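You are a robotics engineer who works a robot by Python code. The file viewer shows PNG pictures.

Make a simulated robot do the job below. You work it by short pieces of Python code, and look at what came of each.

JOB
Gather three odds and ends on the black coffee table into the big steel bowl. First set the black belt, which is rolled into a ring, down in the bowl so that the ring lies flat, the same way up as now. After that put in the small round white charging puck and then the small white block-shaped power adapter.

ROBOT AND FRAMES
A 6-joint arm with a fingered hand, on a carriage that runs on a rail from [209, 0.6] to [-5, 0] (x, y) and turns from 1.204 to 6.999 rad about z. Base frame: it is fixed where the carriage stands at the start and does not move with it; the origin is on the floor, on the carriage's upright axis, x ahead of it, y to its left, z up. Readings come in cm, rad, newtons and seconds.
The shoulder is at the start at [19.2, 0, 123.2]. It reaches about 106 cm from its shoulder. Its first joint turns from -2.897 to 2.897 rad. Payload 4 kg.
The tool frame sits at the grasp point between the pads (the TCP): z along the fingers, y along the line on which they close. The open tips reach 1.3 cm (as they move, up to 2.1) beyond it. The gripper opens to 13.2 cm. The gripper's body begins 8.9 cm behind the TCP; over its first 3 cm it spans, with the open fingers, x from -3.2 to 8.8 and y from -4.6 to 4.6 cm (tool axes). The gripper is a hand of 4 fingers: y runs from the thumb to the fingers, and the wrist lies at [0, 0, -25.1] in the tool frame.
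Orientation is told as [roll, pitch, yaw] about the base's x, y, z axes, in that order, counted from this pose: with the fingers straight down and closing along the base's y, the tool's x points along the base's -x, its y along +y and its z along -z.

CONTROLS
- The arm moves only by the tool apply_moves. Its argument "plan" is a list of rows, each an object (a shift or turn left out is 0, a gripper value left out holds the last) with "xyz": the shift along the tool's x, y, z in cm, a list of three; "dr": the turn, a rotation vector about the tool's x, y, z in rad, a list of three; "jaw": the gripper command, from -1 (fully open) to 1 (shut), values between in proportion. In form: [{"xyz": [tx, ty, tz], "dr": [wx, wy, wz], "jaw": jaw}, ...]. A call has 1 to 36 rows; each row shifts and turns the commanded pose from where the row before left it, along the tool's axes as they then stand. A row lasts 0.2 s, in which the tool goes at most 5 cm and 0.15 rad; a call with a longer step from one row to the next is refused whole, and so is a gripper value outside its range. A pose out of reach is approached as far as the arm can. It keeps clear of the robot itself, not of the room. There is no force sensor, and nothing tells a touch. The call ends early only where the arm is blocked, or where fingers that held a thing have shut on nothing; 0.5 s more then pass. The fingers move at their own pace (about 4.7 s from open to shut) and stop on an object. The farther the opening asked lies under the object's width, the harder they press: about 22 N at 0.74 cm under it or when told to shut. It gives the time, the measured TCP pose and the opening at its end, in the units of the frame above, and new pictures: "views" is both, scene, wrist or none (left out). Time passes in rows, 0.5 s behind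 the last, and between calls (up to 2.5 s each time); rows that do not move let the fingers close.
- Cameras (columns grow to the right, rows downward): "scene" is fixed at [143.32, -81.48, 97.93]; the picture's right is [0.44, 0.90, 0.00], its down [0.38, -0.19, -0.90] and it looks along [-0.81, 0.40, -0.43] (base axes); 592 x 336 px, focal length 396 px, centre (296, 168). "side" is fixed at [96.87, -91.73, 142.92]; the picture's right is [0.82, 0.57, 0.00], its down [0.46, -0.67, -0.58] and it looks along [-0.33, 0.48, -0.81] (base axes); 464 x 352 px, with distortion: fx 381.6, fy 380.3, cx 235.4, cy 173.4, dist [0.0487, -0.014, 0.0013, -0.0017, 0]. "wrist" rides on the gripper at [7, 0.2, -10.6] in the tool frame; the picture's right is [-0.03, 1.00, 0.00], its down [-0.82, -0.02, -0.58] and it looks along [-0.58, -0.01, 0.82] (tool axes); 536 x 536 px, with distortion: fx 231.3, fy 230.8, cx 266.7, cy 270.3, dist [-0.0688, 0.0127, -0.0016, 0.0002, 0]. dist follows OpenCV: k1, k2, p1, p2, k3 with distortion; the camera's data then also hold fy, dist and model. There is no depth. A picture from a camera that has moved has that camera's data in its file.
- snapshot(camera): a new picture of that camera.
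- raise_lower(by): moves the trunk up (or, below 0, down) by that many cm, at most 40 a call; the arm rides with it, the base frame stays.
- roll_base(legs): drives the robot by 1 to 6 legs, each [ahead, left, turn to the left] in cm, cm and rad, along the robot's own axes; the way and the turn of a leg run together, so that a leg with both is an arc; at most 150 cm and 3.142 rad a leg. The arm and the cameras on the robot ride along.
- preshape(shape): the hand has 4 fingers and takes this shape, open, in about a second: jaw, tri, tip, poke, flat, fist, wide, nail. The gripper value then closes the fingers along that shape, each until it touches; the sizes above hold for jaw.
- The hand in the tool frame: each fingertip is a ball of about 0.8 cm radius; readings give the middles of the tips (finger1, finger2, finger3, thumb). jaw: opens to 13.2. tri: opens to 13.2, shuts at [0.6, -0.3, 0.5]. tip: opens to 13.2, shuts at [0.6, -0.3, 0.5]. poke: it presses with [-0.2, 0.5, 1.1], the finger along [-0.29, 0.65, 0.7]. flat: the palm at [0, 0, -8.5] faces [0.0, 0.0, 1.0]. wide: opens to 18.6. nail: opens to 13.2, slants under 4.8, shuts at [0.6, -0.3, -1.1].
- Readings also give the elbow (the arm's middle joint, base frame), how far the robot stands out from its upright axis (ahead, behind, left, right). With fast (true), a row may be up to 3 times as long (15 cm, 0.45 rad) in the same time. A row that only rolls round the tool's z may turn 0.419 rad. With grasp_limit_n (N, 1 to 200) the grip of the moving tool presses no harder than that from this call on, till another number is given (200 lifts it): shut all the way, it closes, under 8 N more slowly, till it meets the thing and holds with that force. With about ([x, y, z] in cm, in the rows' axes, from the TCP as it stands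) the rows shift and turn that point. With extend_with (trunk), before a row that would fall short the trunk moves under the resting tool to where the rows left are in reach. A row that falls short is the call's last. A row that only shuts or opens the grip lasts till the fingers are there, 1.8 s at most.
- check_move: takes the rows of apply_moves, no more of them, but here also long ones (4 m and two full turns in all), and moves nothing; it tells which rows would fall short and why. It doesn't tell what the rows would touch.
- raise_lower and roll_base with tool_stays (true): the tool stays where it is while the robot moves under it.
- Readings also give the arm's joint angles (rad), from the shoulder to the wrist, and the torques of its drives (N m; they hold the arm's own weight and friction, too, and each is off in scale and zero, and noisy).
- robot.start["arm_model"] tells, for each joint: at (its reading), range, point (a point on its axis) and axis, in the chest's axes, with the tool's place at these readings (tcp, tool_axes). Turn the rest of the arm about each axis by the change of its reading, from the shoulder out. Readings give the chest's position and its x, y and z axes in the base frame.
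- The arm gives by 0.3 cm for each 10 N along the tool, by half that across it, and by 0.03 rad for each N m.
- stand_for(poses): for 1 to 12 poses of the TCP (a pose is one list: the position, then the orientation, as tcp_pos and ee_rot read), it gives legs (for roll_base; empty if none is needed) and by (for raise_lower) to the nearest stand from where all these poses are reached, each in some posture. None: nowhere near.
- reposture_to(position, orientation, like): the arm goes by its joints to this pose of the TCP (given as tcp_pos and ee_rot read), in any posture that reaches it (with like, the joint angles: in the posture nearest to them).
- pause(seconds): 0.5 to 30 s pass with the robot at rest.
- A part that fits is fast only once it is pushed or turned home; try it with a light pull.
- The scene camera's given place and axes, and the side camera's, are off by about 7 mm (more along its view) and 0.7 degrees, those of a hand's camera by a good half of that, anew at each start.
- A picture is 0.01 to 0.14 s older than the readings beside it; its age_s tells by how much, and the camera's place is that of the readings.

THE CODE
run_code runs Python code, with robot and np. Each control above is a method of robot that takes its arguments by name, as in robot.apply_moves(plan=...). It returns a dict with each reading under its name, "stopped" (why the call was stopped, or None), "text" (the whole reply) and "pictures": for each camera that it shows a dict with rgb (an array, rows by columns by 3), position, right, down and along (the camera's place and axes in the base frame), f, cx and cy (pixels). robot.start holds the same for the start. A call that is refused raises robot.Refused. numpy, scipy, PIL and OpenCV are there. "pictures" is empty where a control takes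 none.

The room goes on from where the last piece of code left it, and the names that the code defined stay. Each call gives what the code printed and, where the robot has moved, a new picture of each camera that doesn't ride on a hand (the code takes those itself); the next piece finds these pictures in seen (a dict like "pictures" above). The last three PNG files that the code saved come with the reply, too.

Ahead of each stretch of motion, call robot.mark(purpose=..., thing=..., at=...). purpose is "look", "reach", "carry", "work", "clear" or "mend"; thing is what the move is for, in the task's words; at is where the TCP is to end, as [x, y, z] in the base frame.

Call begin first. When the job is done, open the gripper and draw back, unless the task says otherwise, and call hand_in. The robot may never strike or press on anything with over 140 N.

Request:
begin()

```text
The code runs in /workdir/runs/start0.
t: 0.0
tcp_pos: [15.07, -40.89, 81.47]
ee_rot: [0.001, 0.0, -0.001]
grip_width: 13.21
shape: jaw
fingertips: [[1.82, 7.4, 0.56], [-1.81, 7.38, 0.5], [-1.88, -7.36, 0.51], [1.85, -7.41, 0.47]]
joint angles: [1.67, 0.963, 0.0, 2.178, -1.372, 0.0, -1.869]
joint torques: [-0.45, -32.23, 0.76, -1.42, -0.04, 0.1, 0.0]
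elbow: [15.37, -37.03, 143.93]
trunk travel left (down, up): [-54.6, 8.2]
robot x, y, heading: [-0.21, 0.08, -0.007]
stands out: [232.0, 30.0, 23.8, 49.2]
chest position: [19.11, -0.02, 123.17]
chest axes: [[1.0, 0.0, 0.0], [0.0, 1.0, 0.0], [0.0, 0.0, 1.0]]
at 0 s; pictures: scene, side
```

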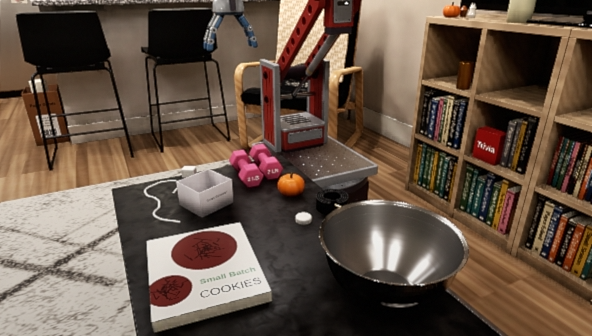

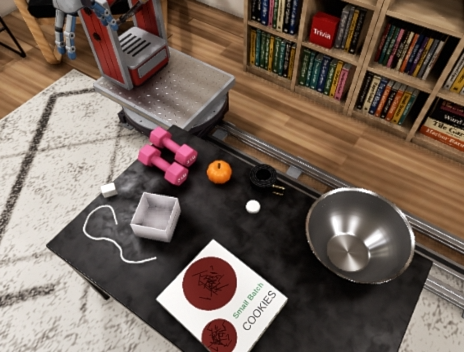

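```python
from PIL import Image
import cv2, json
s=robot.start
for k,v in s.items():
    if k not in('pictures',): print(k, v)
for k,p in s['pictures'].items():
    print(k,{a:(b if a!='rgb' else b.shape) for a,b in p.items()})
def up(rgb,name,box=None,z=3):
    im=Image.fromarray(rgb)
    if box: im=im.crop(box)
    im.resize((im.width*z,im.height*z),Image.BICUBIC).save(name)
P0=s['pictures']
up(P0['scene']['rgb'],'a.png',z=3)
up(P0['side']['rgb'],'b.png',z=3)
w=robot.snapshot(camera='wrist')
print({a:(b if a!='rgb' else b.shape) for a,b in w['pictures']['wrist'].items()})
up(w['pictures']['wrist']['rgb'],'c.png',z=2)
```

```text
stopped None
text t: 0.0
tcp_pos: [15.07, -40.89, 81.47]
ee_rot: [0.001, 0.0, -0.001]
grip_width: 13.21
shape: jaw
fingertips: [[1.82, 7.4, 0.56], [-1.81, 7.38, 0.5], [-1.88, -7.36, 0.51], [1.85, -7.41, 0.47]]
joint angles: [1.67, 0.963, 0.0, 2.178, -1.372, 0.0, -1.869]
joint torques: [-0.45, -32.23, 0.76, -1.42, -0.04, 0.1, 0.0]
elbow: [15.37, -37.03, 143.93]
trunk travel left (down, up): [-54.6, 8.2]
robot x, y, heading: [-0.21, 0.08, -0.007]
stands out: [232.0, 30.0, 23.8, 49.2]
chest position: [19.11, -0.02, 123.17]
chest axes: [[1.0, 0.0, 0.0], [0.0, 1.0, 0.0], [0.0, 0.0, 1.0]]
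t 0.0
tcp_pos [15.07, -40.89, 81.47]
ee_rot [0.001, 0.0, -0.001]
grip_width 13.21
shape jaw
fingertips [[1.82, 7.4, 0.56], [-1.81, 7.38, 0.5], [-1.88, -7.36, 0.51], [1.85, -7.41, 0.47]]
joint angles [1.67, 0.963, 0.0, 2.178, -1.372, 0.0, -1.869]
joint torques [-0.45, -32.23, 0.76, -1.42, -0.04, 0.1, 0.0]
elbow [15.37, -37.03, 143.93]
trunk travel left (down, up) [-54.6, 8.2]
robot x, y, heading [-0.21, 0.08, -0.007]
stands out [232.0, 30.0, 23.8, 49.2]
chest position [19.11, -0.02, 123.17]
chest axes [[1.0, 0.0, 0.0], [0.0, 1.0, 0.0], [0.0, 0.0, 1.0]]
arm_model {'at': [1.67028, 0.96307, 0.0, 2.17852, -1.37253, 0.0, -1.86855], 'range': [[-2.86234, 2.86234], [-1.46608, 2.05949], [0.0, 0.0], [0.03491, 2.56563], [-2.86234, 2.86234], [-2.00713, 2.00713], [-3.00197, 3.00197]], 'point': [[0.0, 0.0, -16.25], [0.0, 0.0, 0.0], [-1.04, -10.39, 7.26], [-3.69, -36.91, 20.92], [-4.08, -40.9, 8.89], [-4.08, -40.9, -16.68], [-4.08, -40.9, -23.68]], 'axis': [[0.0, 0.0, -1.0], [0.9951, -0.0994, 0.0], [0.0, 0.0, 0.0], [0.9951, -0.0994, 0.0], [0.0, 0.0, -1.0], [0.2934, 0.956, 0.0], [0.0, 0.0, -1.0]], 'slides': [False, False, False, False, False, False, False], 'tcp': [-4.08, -40.9, -41.81], 'tool_axes': [[-1.0, 0.0, 0.0], [0.0, 1.0, 0.0], [0.0, 0.0, -1.0]]}
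scene {'position': array([143.32, -81.48,  97.93]), 'right': array([0.4437, 0.8962, 0.    ]), 'down': array([ 0.3844, -0.1903, -0.9033]), 'along': array([-0.8096,  0.4008, -0.429 ]), 'f': 396.5, 'cx': 296.0, 'cy': 168.0, 'age_s': 0.116, 'rgb': (336, 592, 3)}
wrist {'position': array([  8.15, -40.69,  92.09]), 'right': array([0.0259, 0.9997, 0.0013]), 'down': array([ 0.8157, -0.0218,  0.5781]), 'along': array([ 0.5779, -0.0139, -0.816 ]), 'f': 231.3, 'cx': 266.7, 'cy': 270.3, 'fy': 230.8, 'dist': array([-0.0688,  0.0127, -0.0016,  0.0002,  0.    ]), 'model': 'radial', 'age_s': 0.097, 'rgb': (536, 536, 3)}
side {'position': array([ 96.87, -91.73, 142.92]), 'right': array([0.8219, 0.5697, 0.    ]), 'down': array([ 0.4628, -0.6676, -0.5832]), 'along': array([-0.3322,  0.4793, -0.8123]), 'f': 381.6, 'cx': 235.4, 'cy': 173.4, 'fy': 380.3, 'dist': array([ 0.0487, -0.014 ,  0.0013, -0.0017,  0.    ]), 'model': 'radial', 'age_s': 0.091, 'rgb': (352, 464, 3)}
{'position': array([  8.15, -40.69,  92.09]), 'right': array([0.0259, 0.9997, 0.0013]), 'down': array([ 0.8157, -0.0218,  0.5781]), 'along': array([ 0.5779, -0.0139, -0.816 ]), 'f': 231.3, 'cx': 266.7, 'cy': 270.3, 'fy': 230.8, 'dist': array([-0.0688,  0.0127, -0.0016,  0.0002,  0.    ]), 'model': 'radial', 'age_s': 0.097, 'rgb': (536, 536, 3)}
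at 0 s; pictures: a.png, b.png, c.png
```

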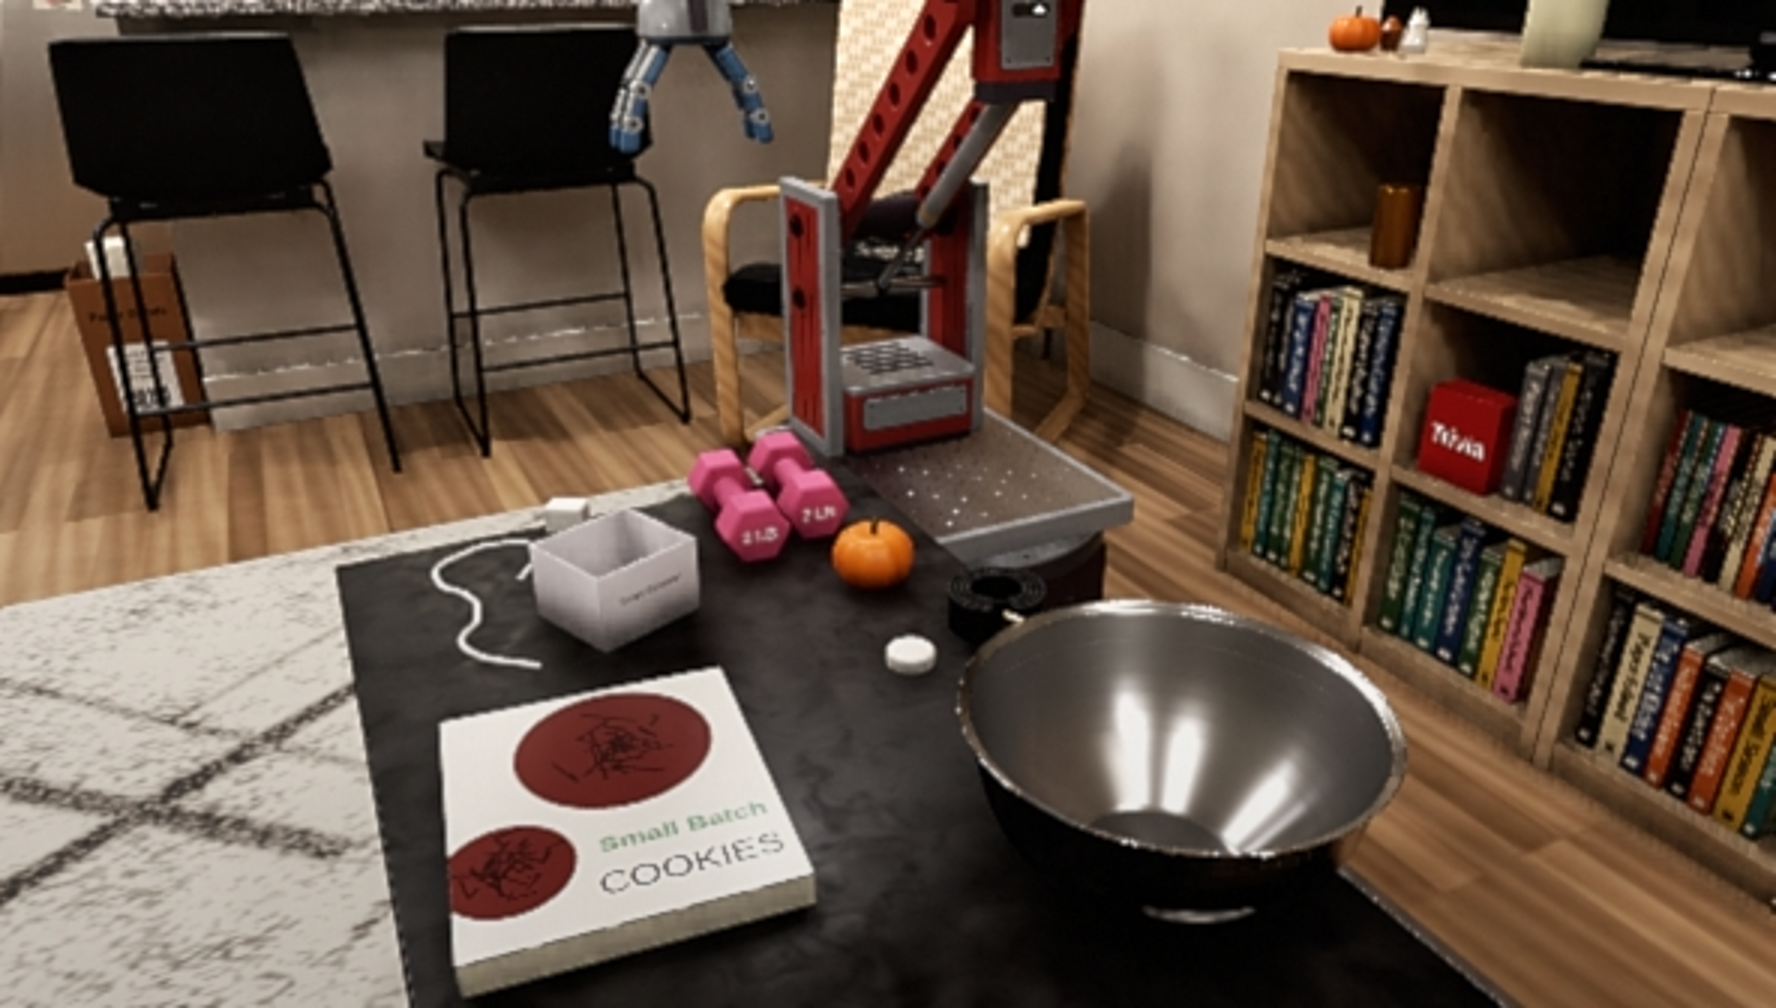

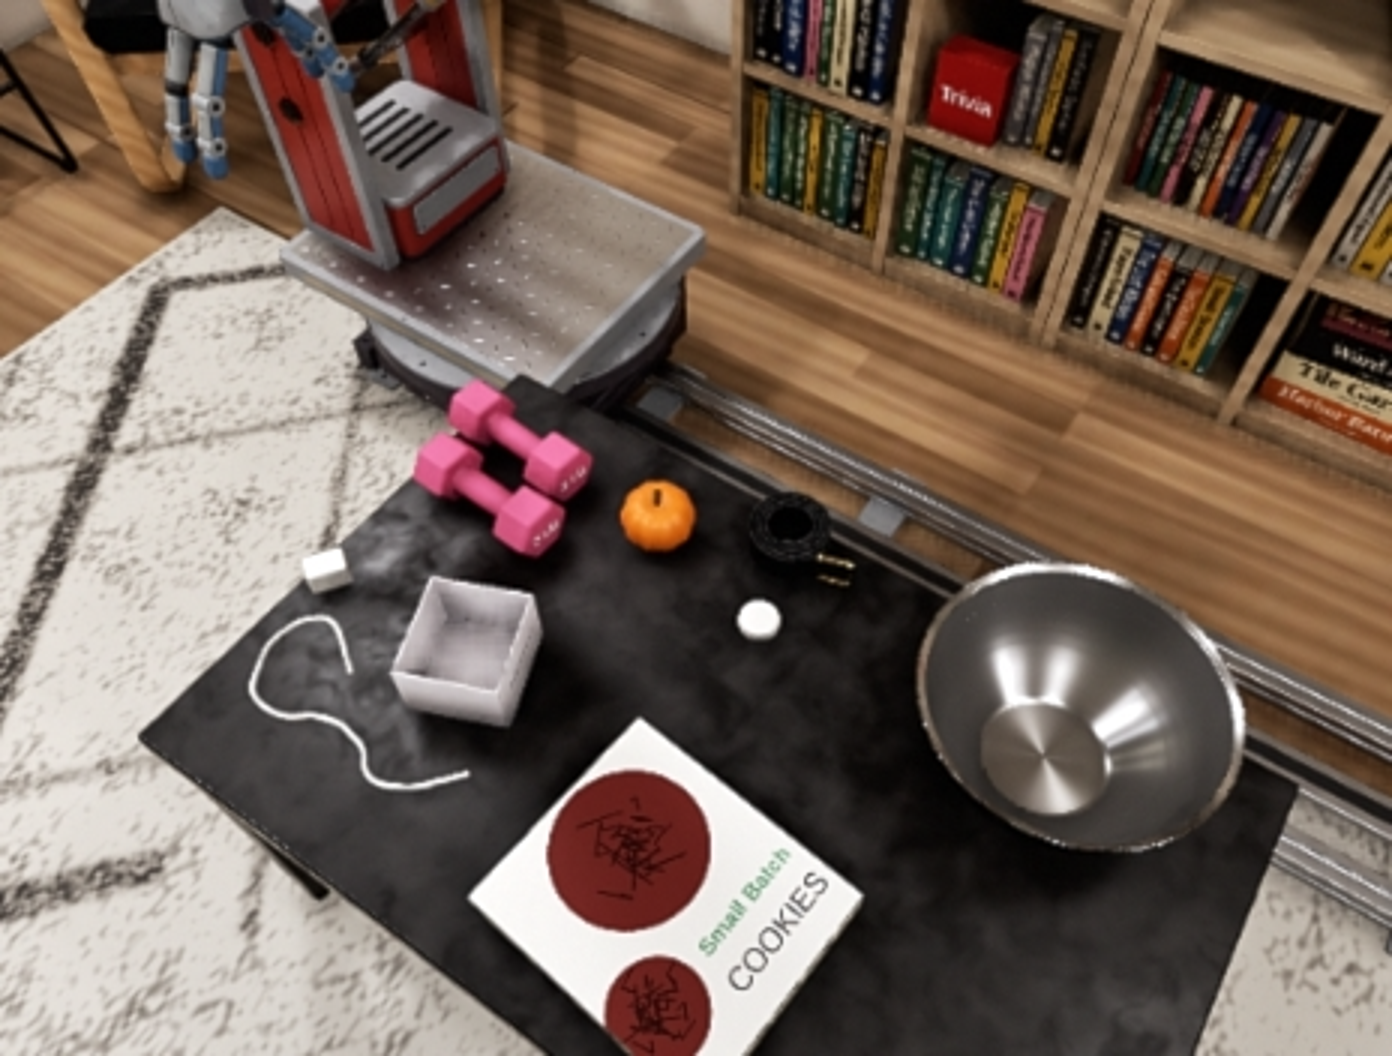

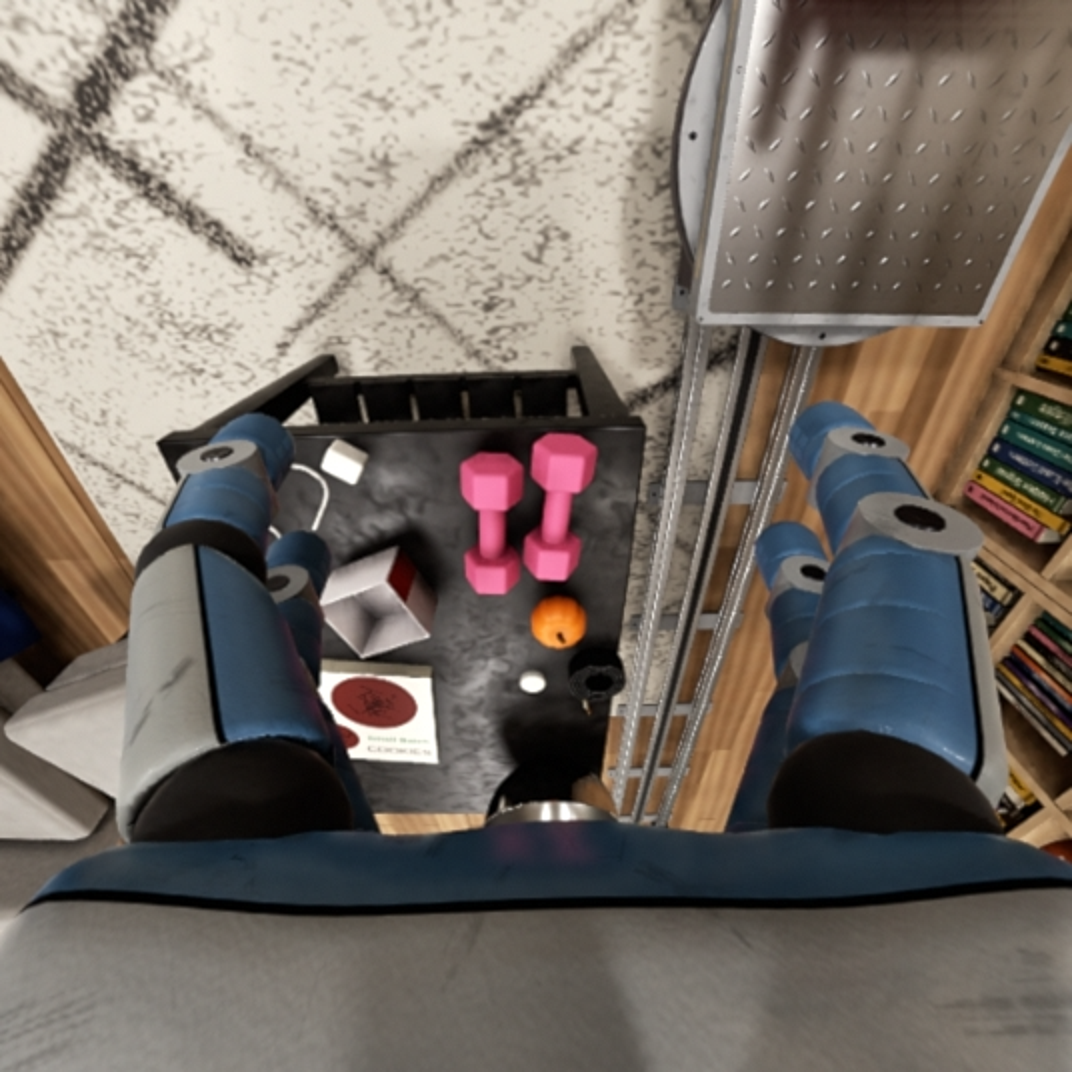

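```python
W0=w['pictures']['wrist']
def K(p): return np.array([[p['f'],0,p['cx']],[0,p.get('fy',p['f']),p['cy']],[0,0,1.]])
def D(p): return np.array(p.get('dist',np.zeros(5)),float)
def Rm(p): return np.array([p['right'],p['down'],p['along']],float)
def ray(p,uv):
    n=cv2.undistortPointsIter(np.array([[uv]],float),K(p),D(p),None,None,(3,100,1e-9))[0,0]
    d=Rm(p).T@np.array([n[0],n[1],1]); return np.array(p['position'],float),d/np.linalg.norm(d)
def proj(p,X):
    X=np.atleast_2d(np.array(X,float))
    c=(X-p['position'])@Rm(p).T
    return cv2.projectPoints(c,np.zeros(3),np.zeros(3),K(p),D(p))[0][:,0]
def onz(p,uv,z):
    o,d=ray(p,uv); return o+d*(z-o[2])/d[2]
def tri(*obs):
    A=np.zeros((3,3));b=np.zeros(3)
    for p,uv in obs:
        o,d=ray(p,uv);M=np.eye(3)-np.outer(d,d);A+=M;b+=M@o
    X=np.linalg.solve(A,b)
    return X.round(2),[ (proj(p,X)[0]-uv).round(1).tolist() for p,uv in obs]
S,Sd=P0['scene'],P0['side']
def q(x,y,z): return ((x+.5)/z-.5,(y+.5)/z-.5)
pts={'puck':((910,650),(759,618),(532,683)),
'belt':((997,586),(790,522),(597,681)),
'adapter':((566,505),(324,563),(345,463)),
'pump stem':((875,522),(657,491),(563,642)),
'book c1':((721,668),(639,717),(432,668)),
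'book c2':((814,874),(863,896),(438,764)),
'table c':((337,567),(139,739),(160,441)),
}
for k,(a,b,c) in pts.items():
    print(k,tri((S,q(*a,3)),(Sd,q(*b,3)),(W0,q(*c,2))), tri((S,q(*a,3)),(Sd,q(*b,3))))
print(tri((Sd,q(521,375,3)),(W0,q(644,427,2))))
def gam(rgb,g=0.5): return (255*(rgb/255.)**g).astype(np.uint8)
up(gam(S['rgb']),'a.png',(280,170,380,240),10)
up(gam(Sd['rgb']),'b.png',(225,150,305,225),12)
up(gam(W0['rgb']),'c.png',(250,300,330,370),12)
```

```text
puck (array([ 68.54, -42.16,  45.48]), [[1.3, -3.6], [-0.4, 3.7], [1.1, -0.8]]) (array([ 67.47, -41.15,  44.  ]), [[2.8, -1.5], [-1.7, 2.1]])
belt (array([ 65.61, -32.13,  47.66]), [[1.1, -3.6], [-0.5, 4.0], [1.5, -0.7]]) (array([ 64.35, -30.76,  46.08]), [[2.8, -1.6], [-1.9, 2.0]])
adapter (array([ 29.33, -61.71,  46.15]), [[1.2, -2.6], [-0.2, 3.2], [0.7, -1.2]]) (array([ 27.69, -61.21,  44.79]), [[2.2, -1.0], [-1.6, 1.9]])
pump stem (array([ 53.55, -37.96,  50.17]), [[1.7, -4.4], [0.3, 4.0], [0.2, -2.0]]) (array([ 51.66, -36.68,  48.19]), [[2.8, -1.6], [-2.0, 2.3]])
book c1 (array([ 64.85, -57.38,  45.54]), [[1.2, -2.2], [-1.6, 3.1], [1.6, -0.0]]) (array([ 64.48, -56.92,  44.95]), [[2.7, -1.4], [-1.5, 2.1]])
book c2 (array([ 90.64, -60.27,  46.88]), [[1.3, -4.6], [-0.4, 4.3], [1.2, -0.7]]) (array([ 90.05, -59.61,  45.52]), [[3.5, -2.0], [-1.6, 2.5]])
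table c (array([ 27.25, -84.18,  43.13]), [[0.3, -2.3], [-0.8, 2.5], [2.5, -0.6]]) (array([ 26.11, -83.95,  41.97]), [[1.7, -0.6], [-1.2, 1.5]])
(array([ 27.04, -29.1 ,  44.76]), [[-0.4, 0.3], [0.8, 0.4]])
at 0 s; pictures: a.png, b.png, c.png
```

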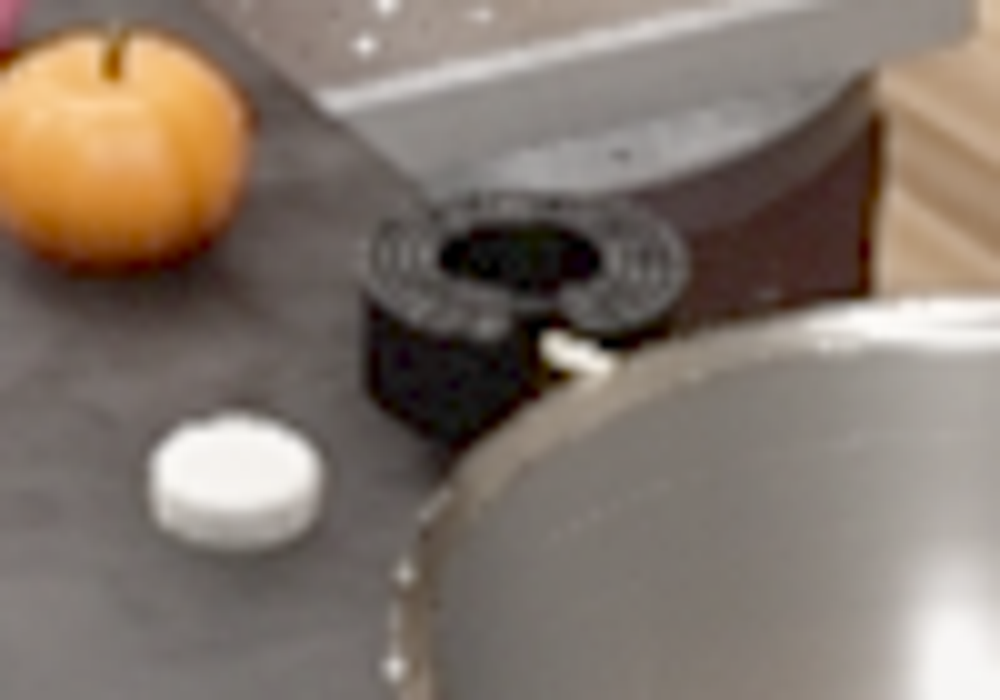

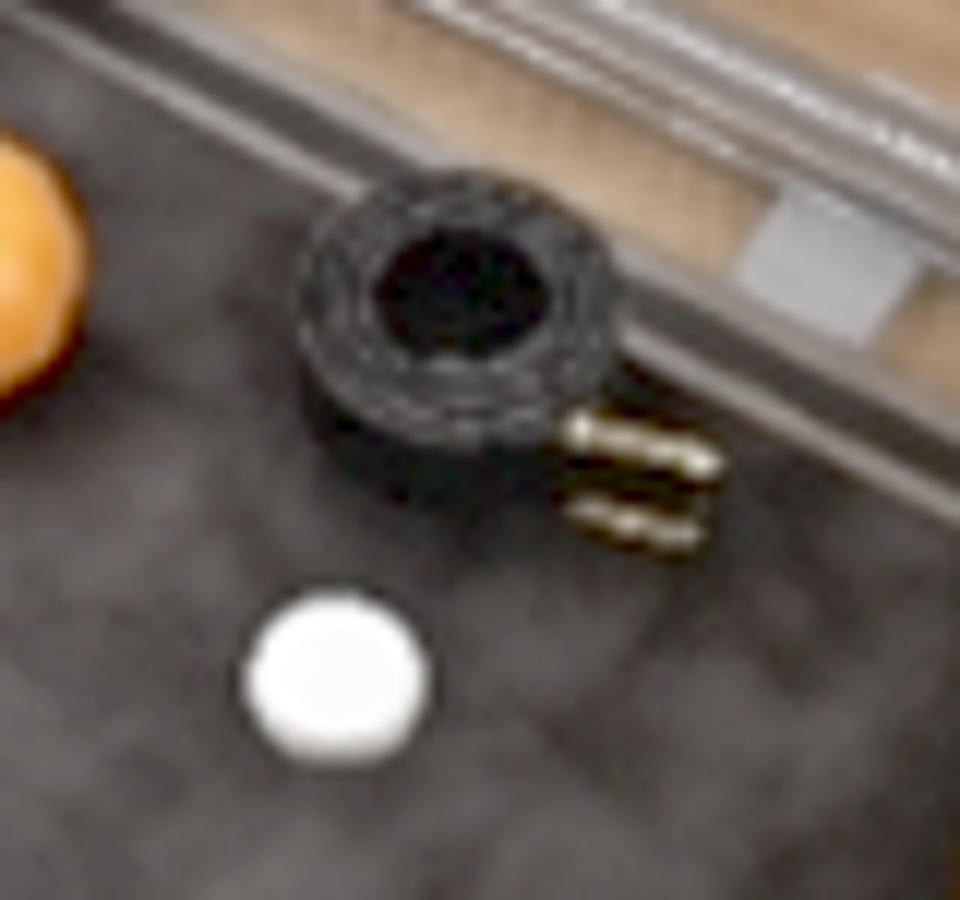

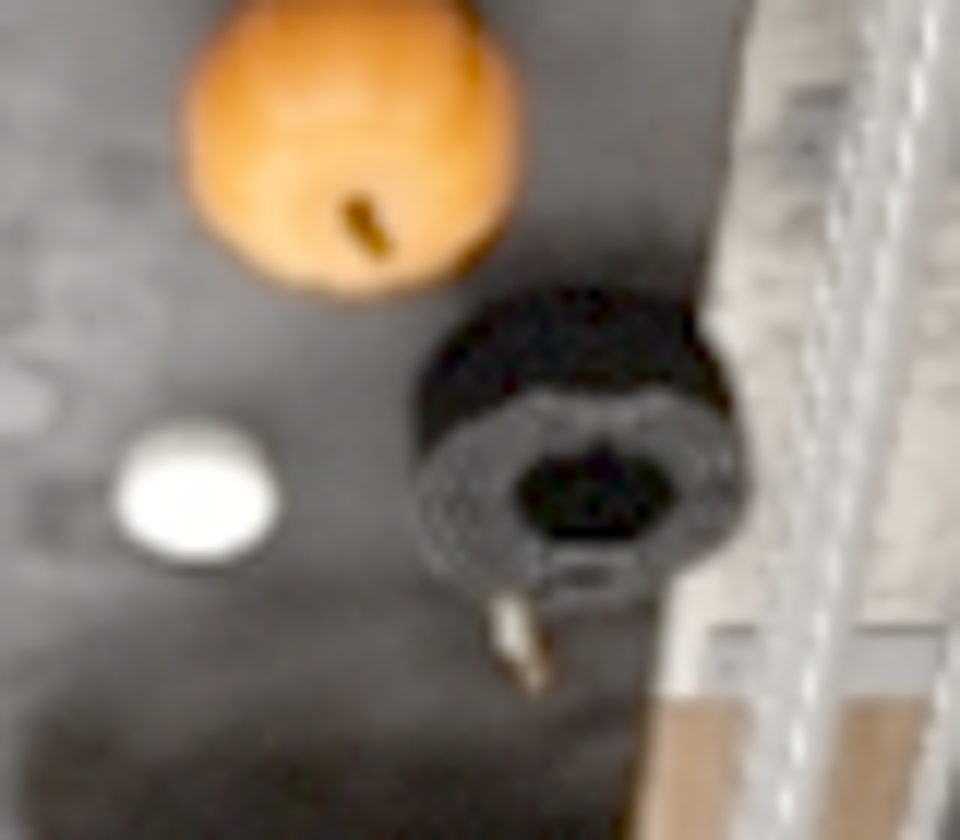

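```python
from scipy.spatial.transform import Rotation as Rot
from PIL import ImageDraw
R0=np.diag([-1.,1,-1])
def Rtool(rpy): return Rot.from_euler('xyz',rpy).as_matrix()@R0
def tips(r): return np.array(r['tcp_pos'])+np.array(r['fingertips'])@Rtool(r['ee_rot']).T
def crop(p,name,box,z,pts3=None,g=0.7,lines=None):
    im=Image.fromarray(gam(p['rgb'],g)).crop(box); im=im.resize((im.width*z,im.height*z),Image.BICUBIC)
    d=ImageDraw.Draw(im)
    f=lambda X:[((u-box[0]+.5)*z-.5,(v-box[1]+.5)*z-.5) for u,v in proj(p,X)]
    if pts3 is not None:
        for x,y in f(pts3): d.ellipse((x-2,y-2,x+2,y+2),fill=(255,0,0))
    for L in lines or []: d.line(f(L),fill=(0,255,0))
    im.save(name)
T=tips(s);print(T)
crop(S,'a.png',(190,0,270,60),12,T)
crop(Sd,'b.png',(45,0,130,70),12,T)
crop(W0,'c.png',(70,170,500,340),4,T)
```

```text
[[ 13.25740147 -33.4876274   80.91740028]
 [ 16.88737959 -33.51131738  80.97738025]
 [ 16.94263957 -48.25136264  80.95264026]
 [ 13.2125914  -48.29767259  80.99259024]]
at 0 s; pictures: a.png, b.png, c.png
```

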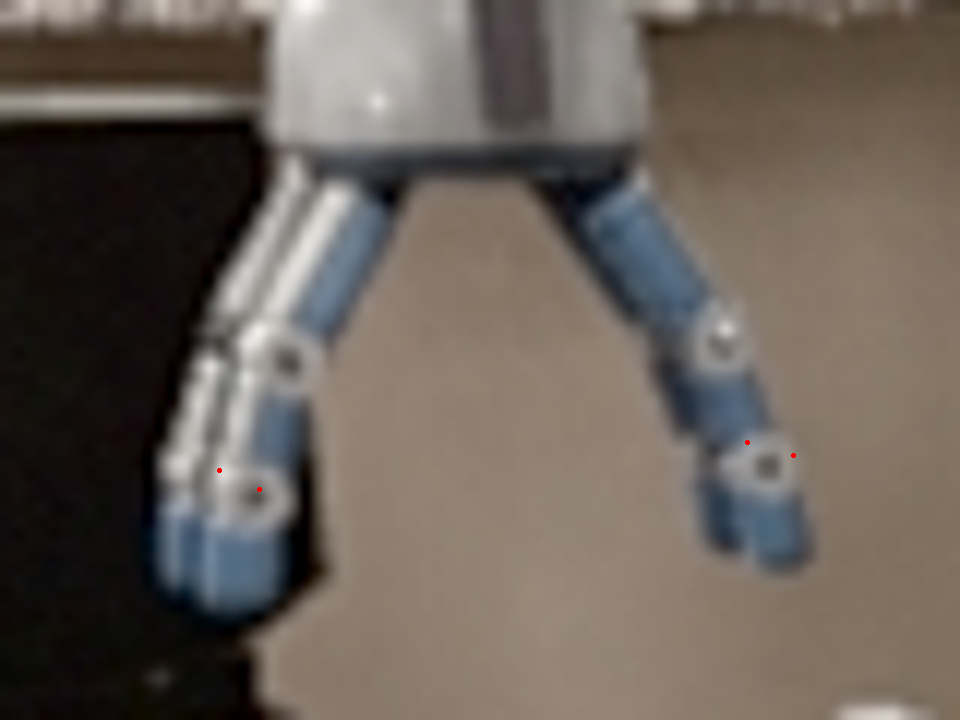

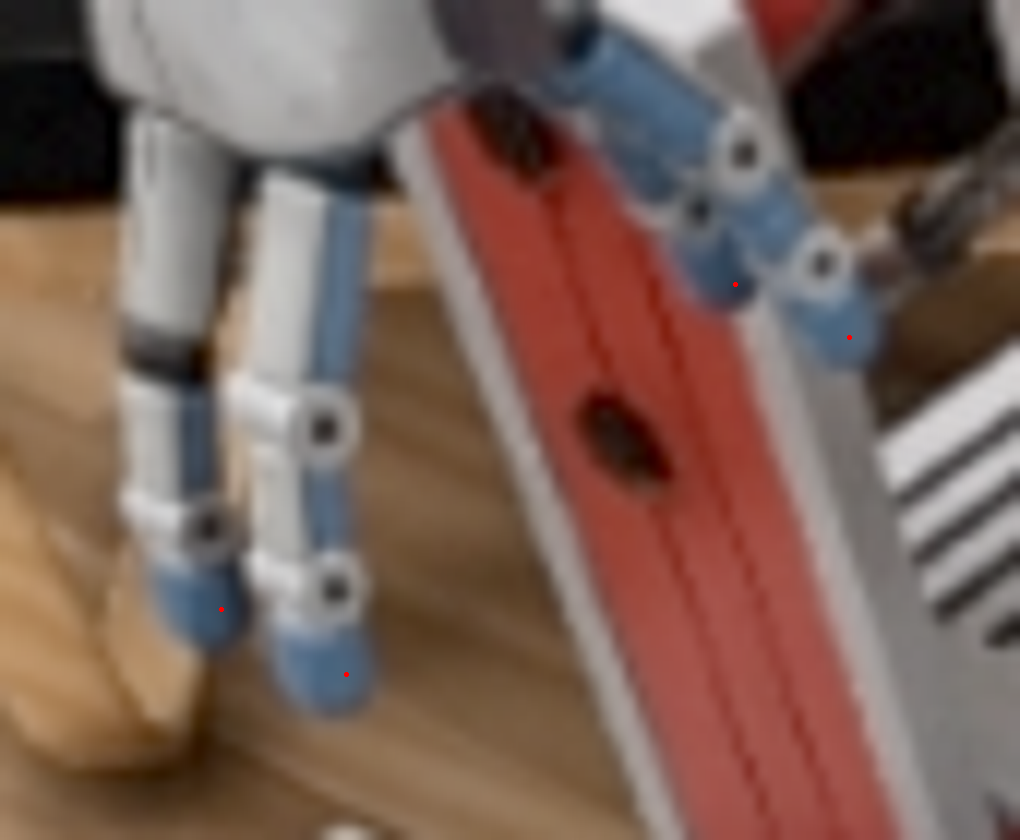

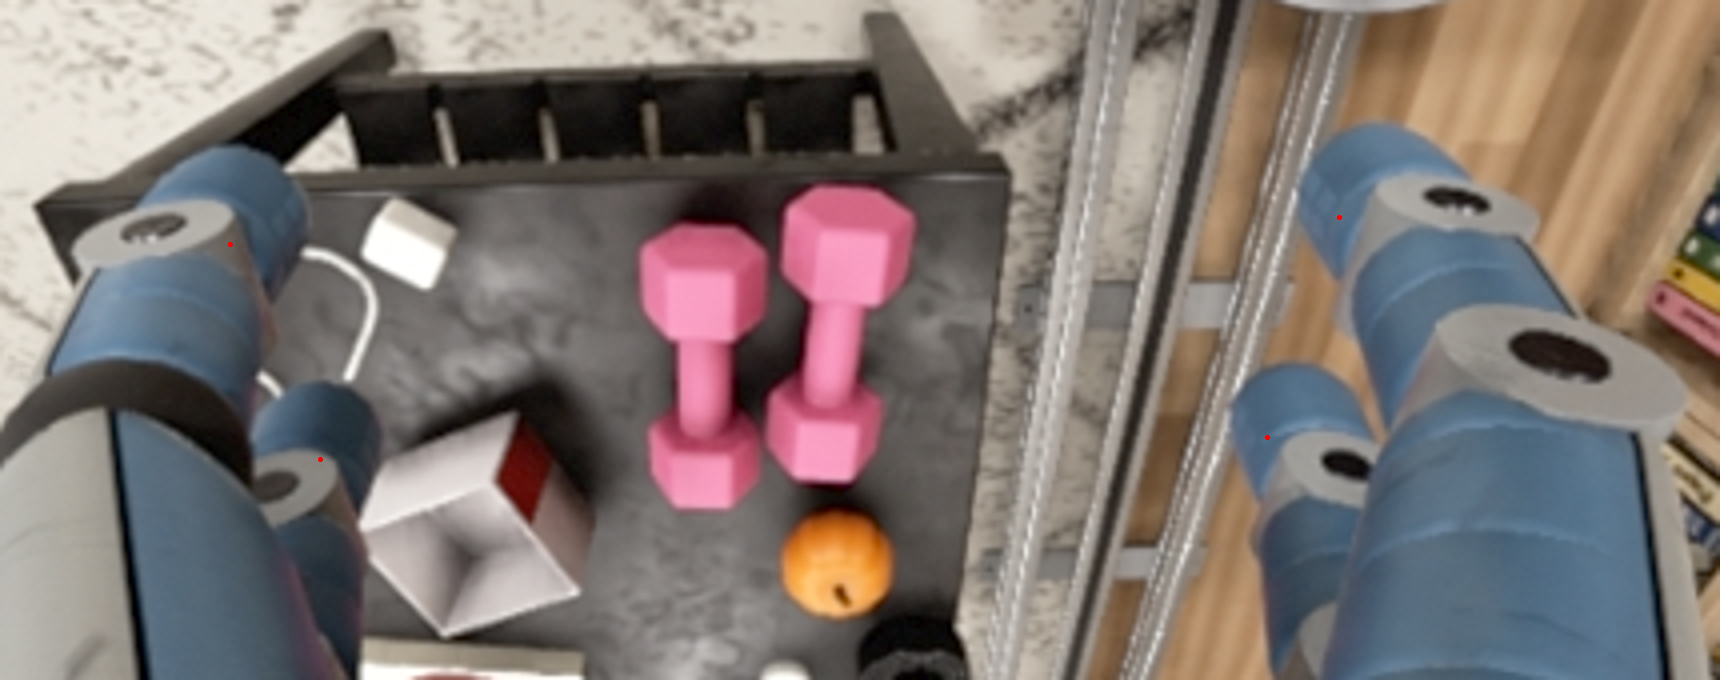

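```python
crop(S,'a.png',(100,130,390,336),6)
crop(Sd,'b.png',(35,60,305,310),6)
crop(W0,'c.png',(70,190,340,420),6)
```

```text
at 0 s; pictures: a.png, b.png, c.png
```

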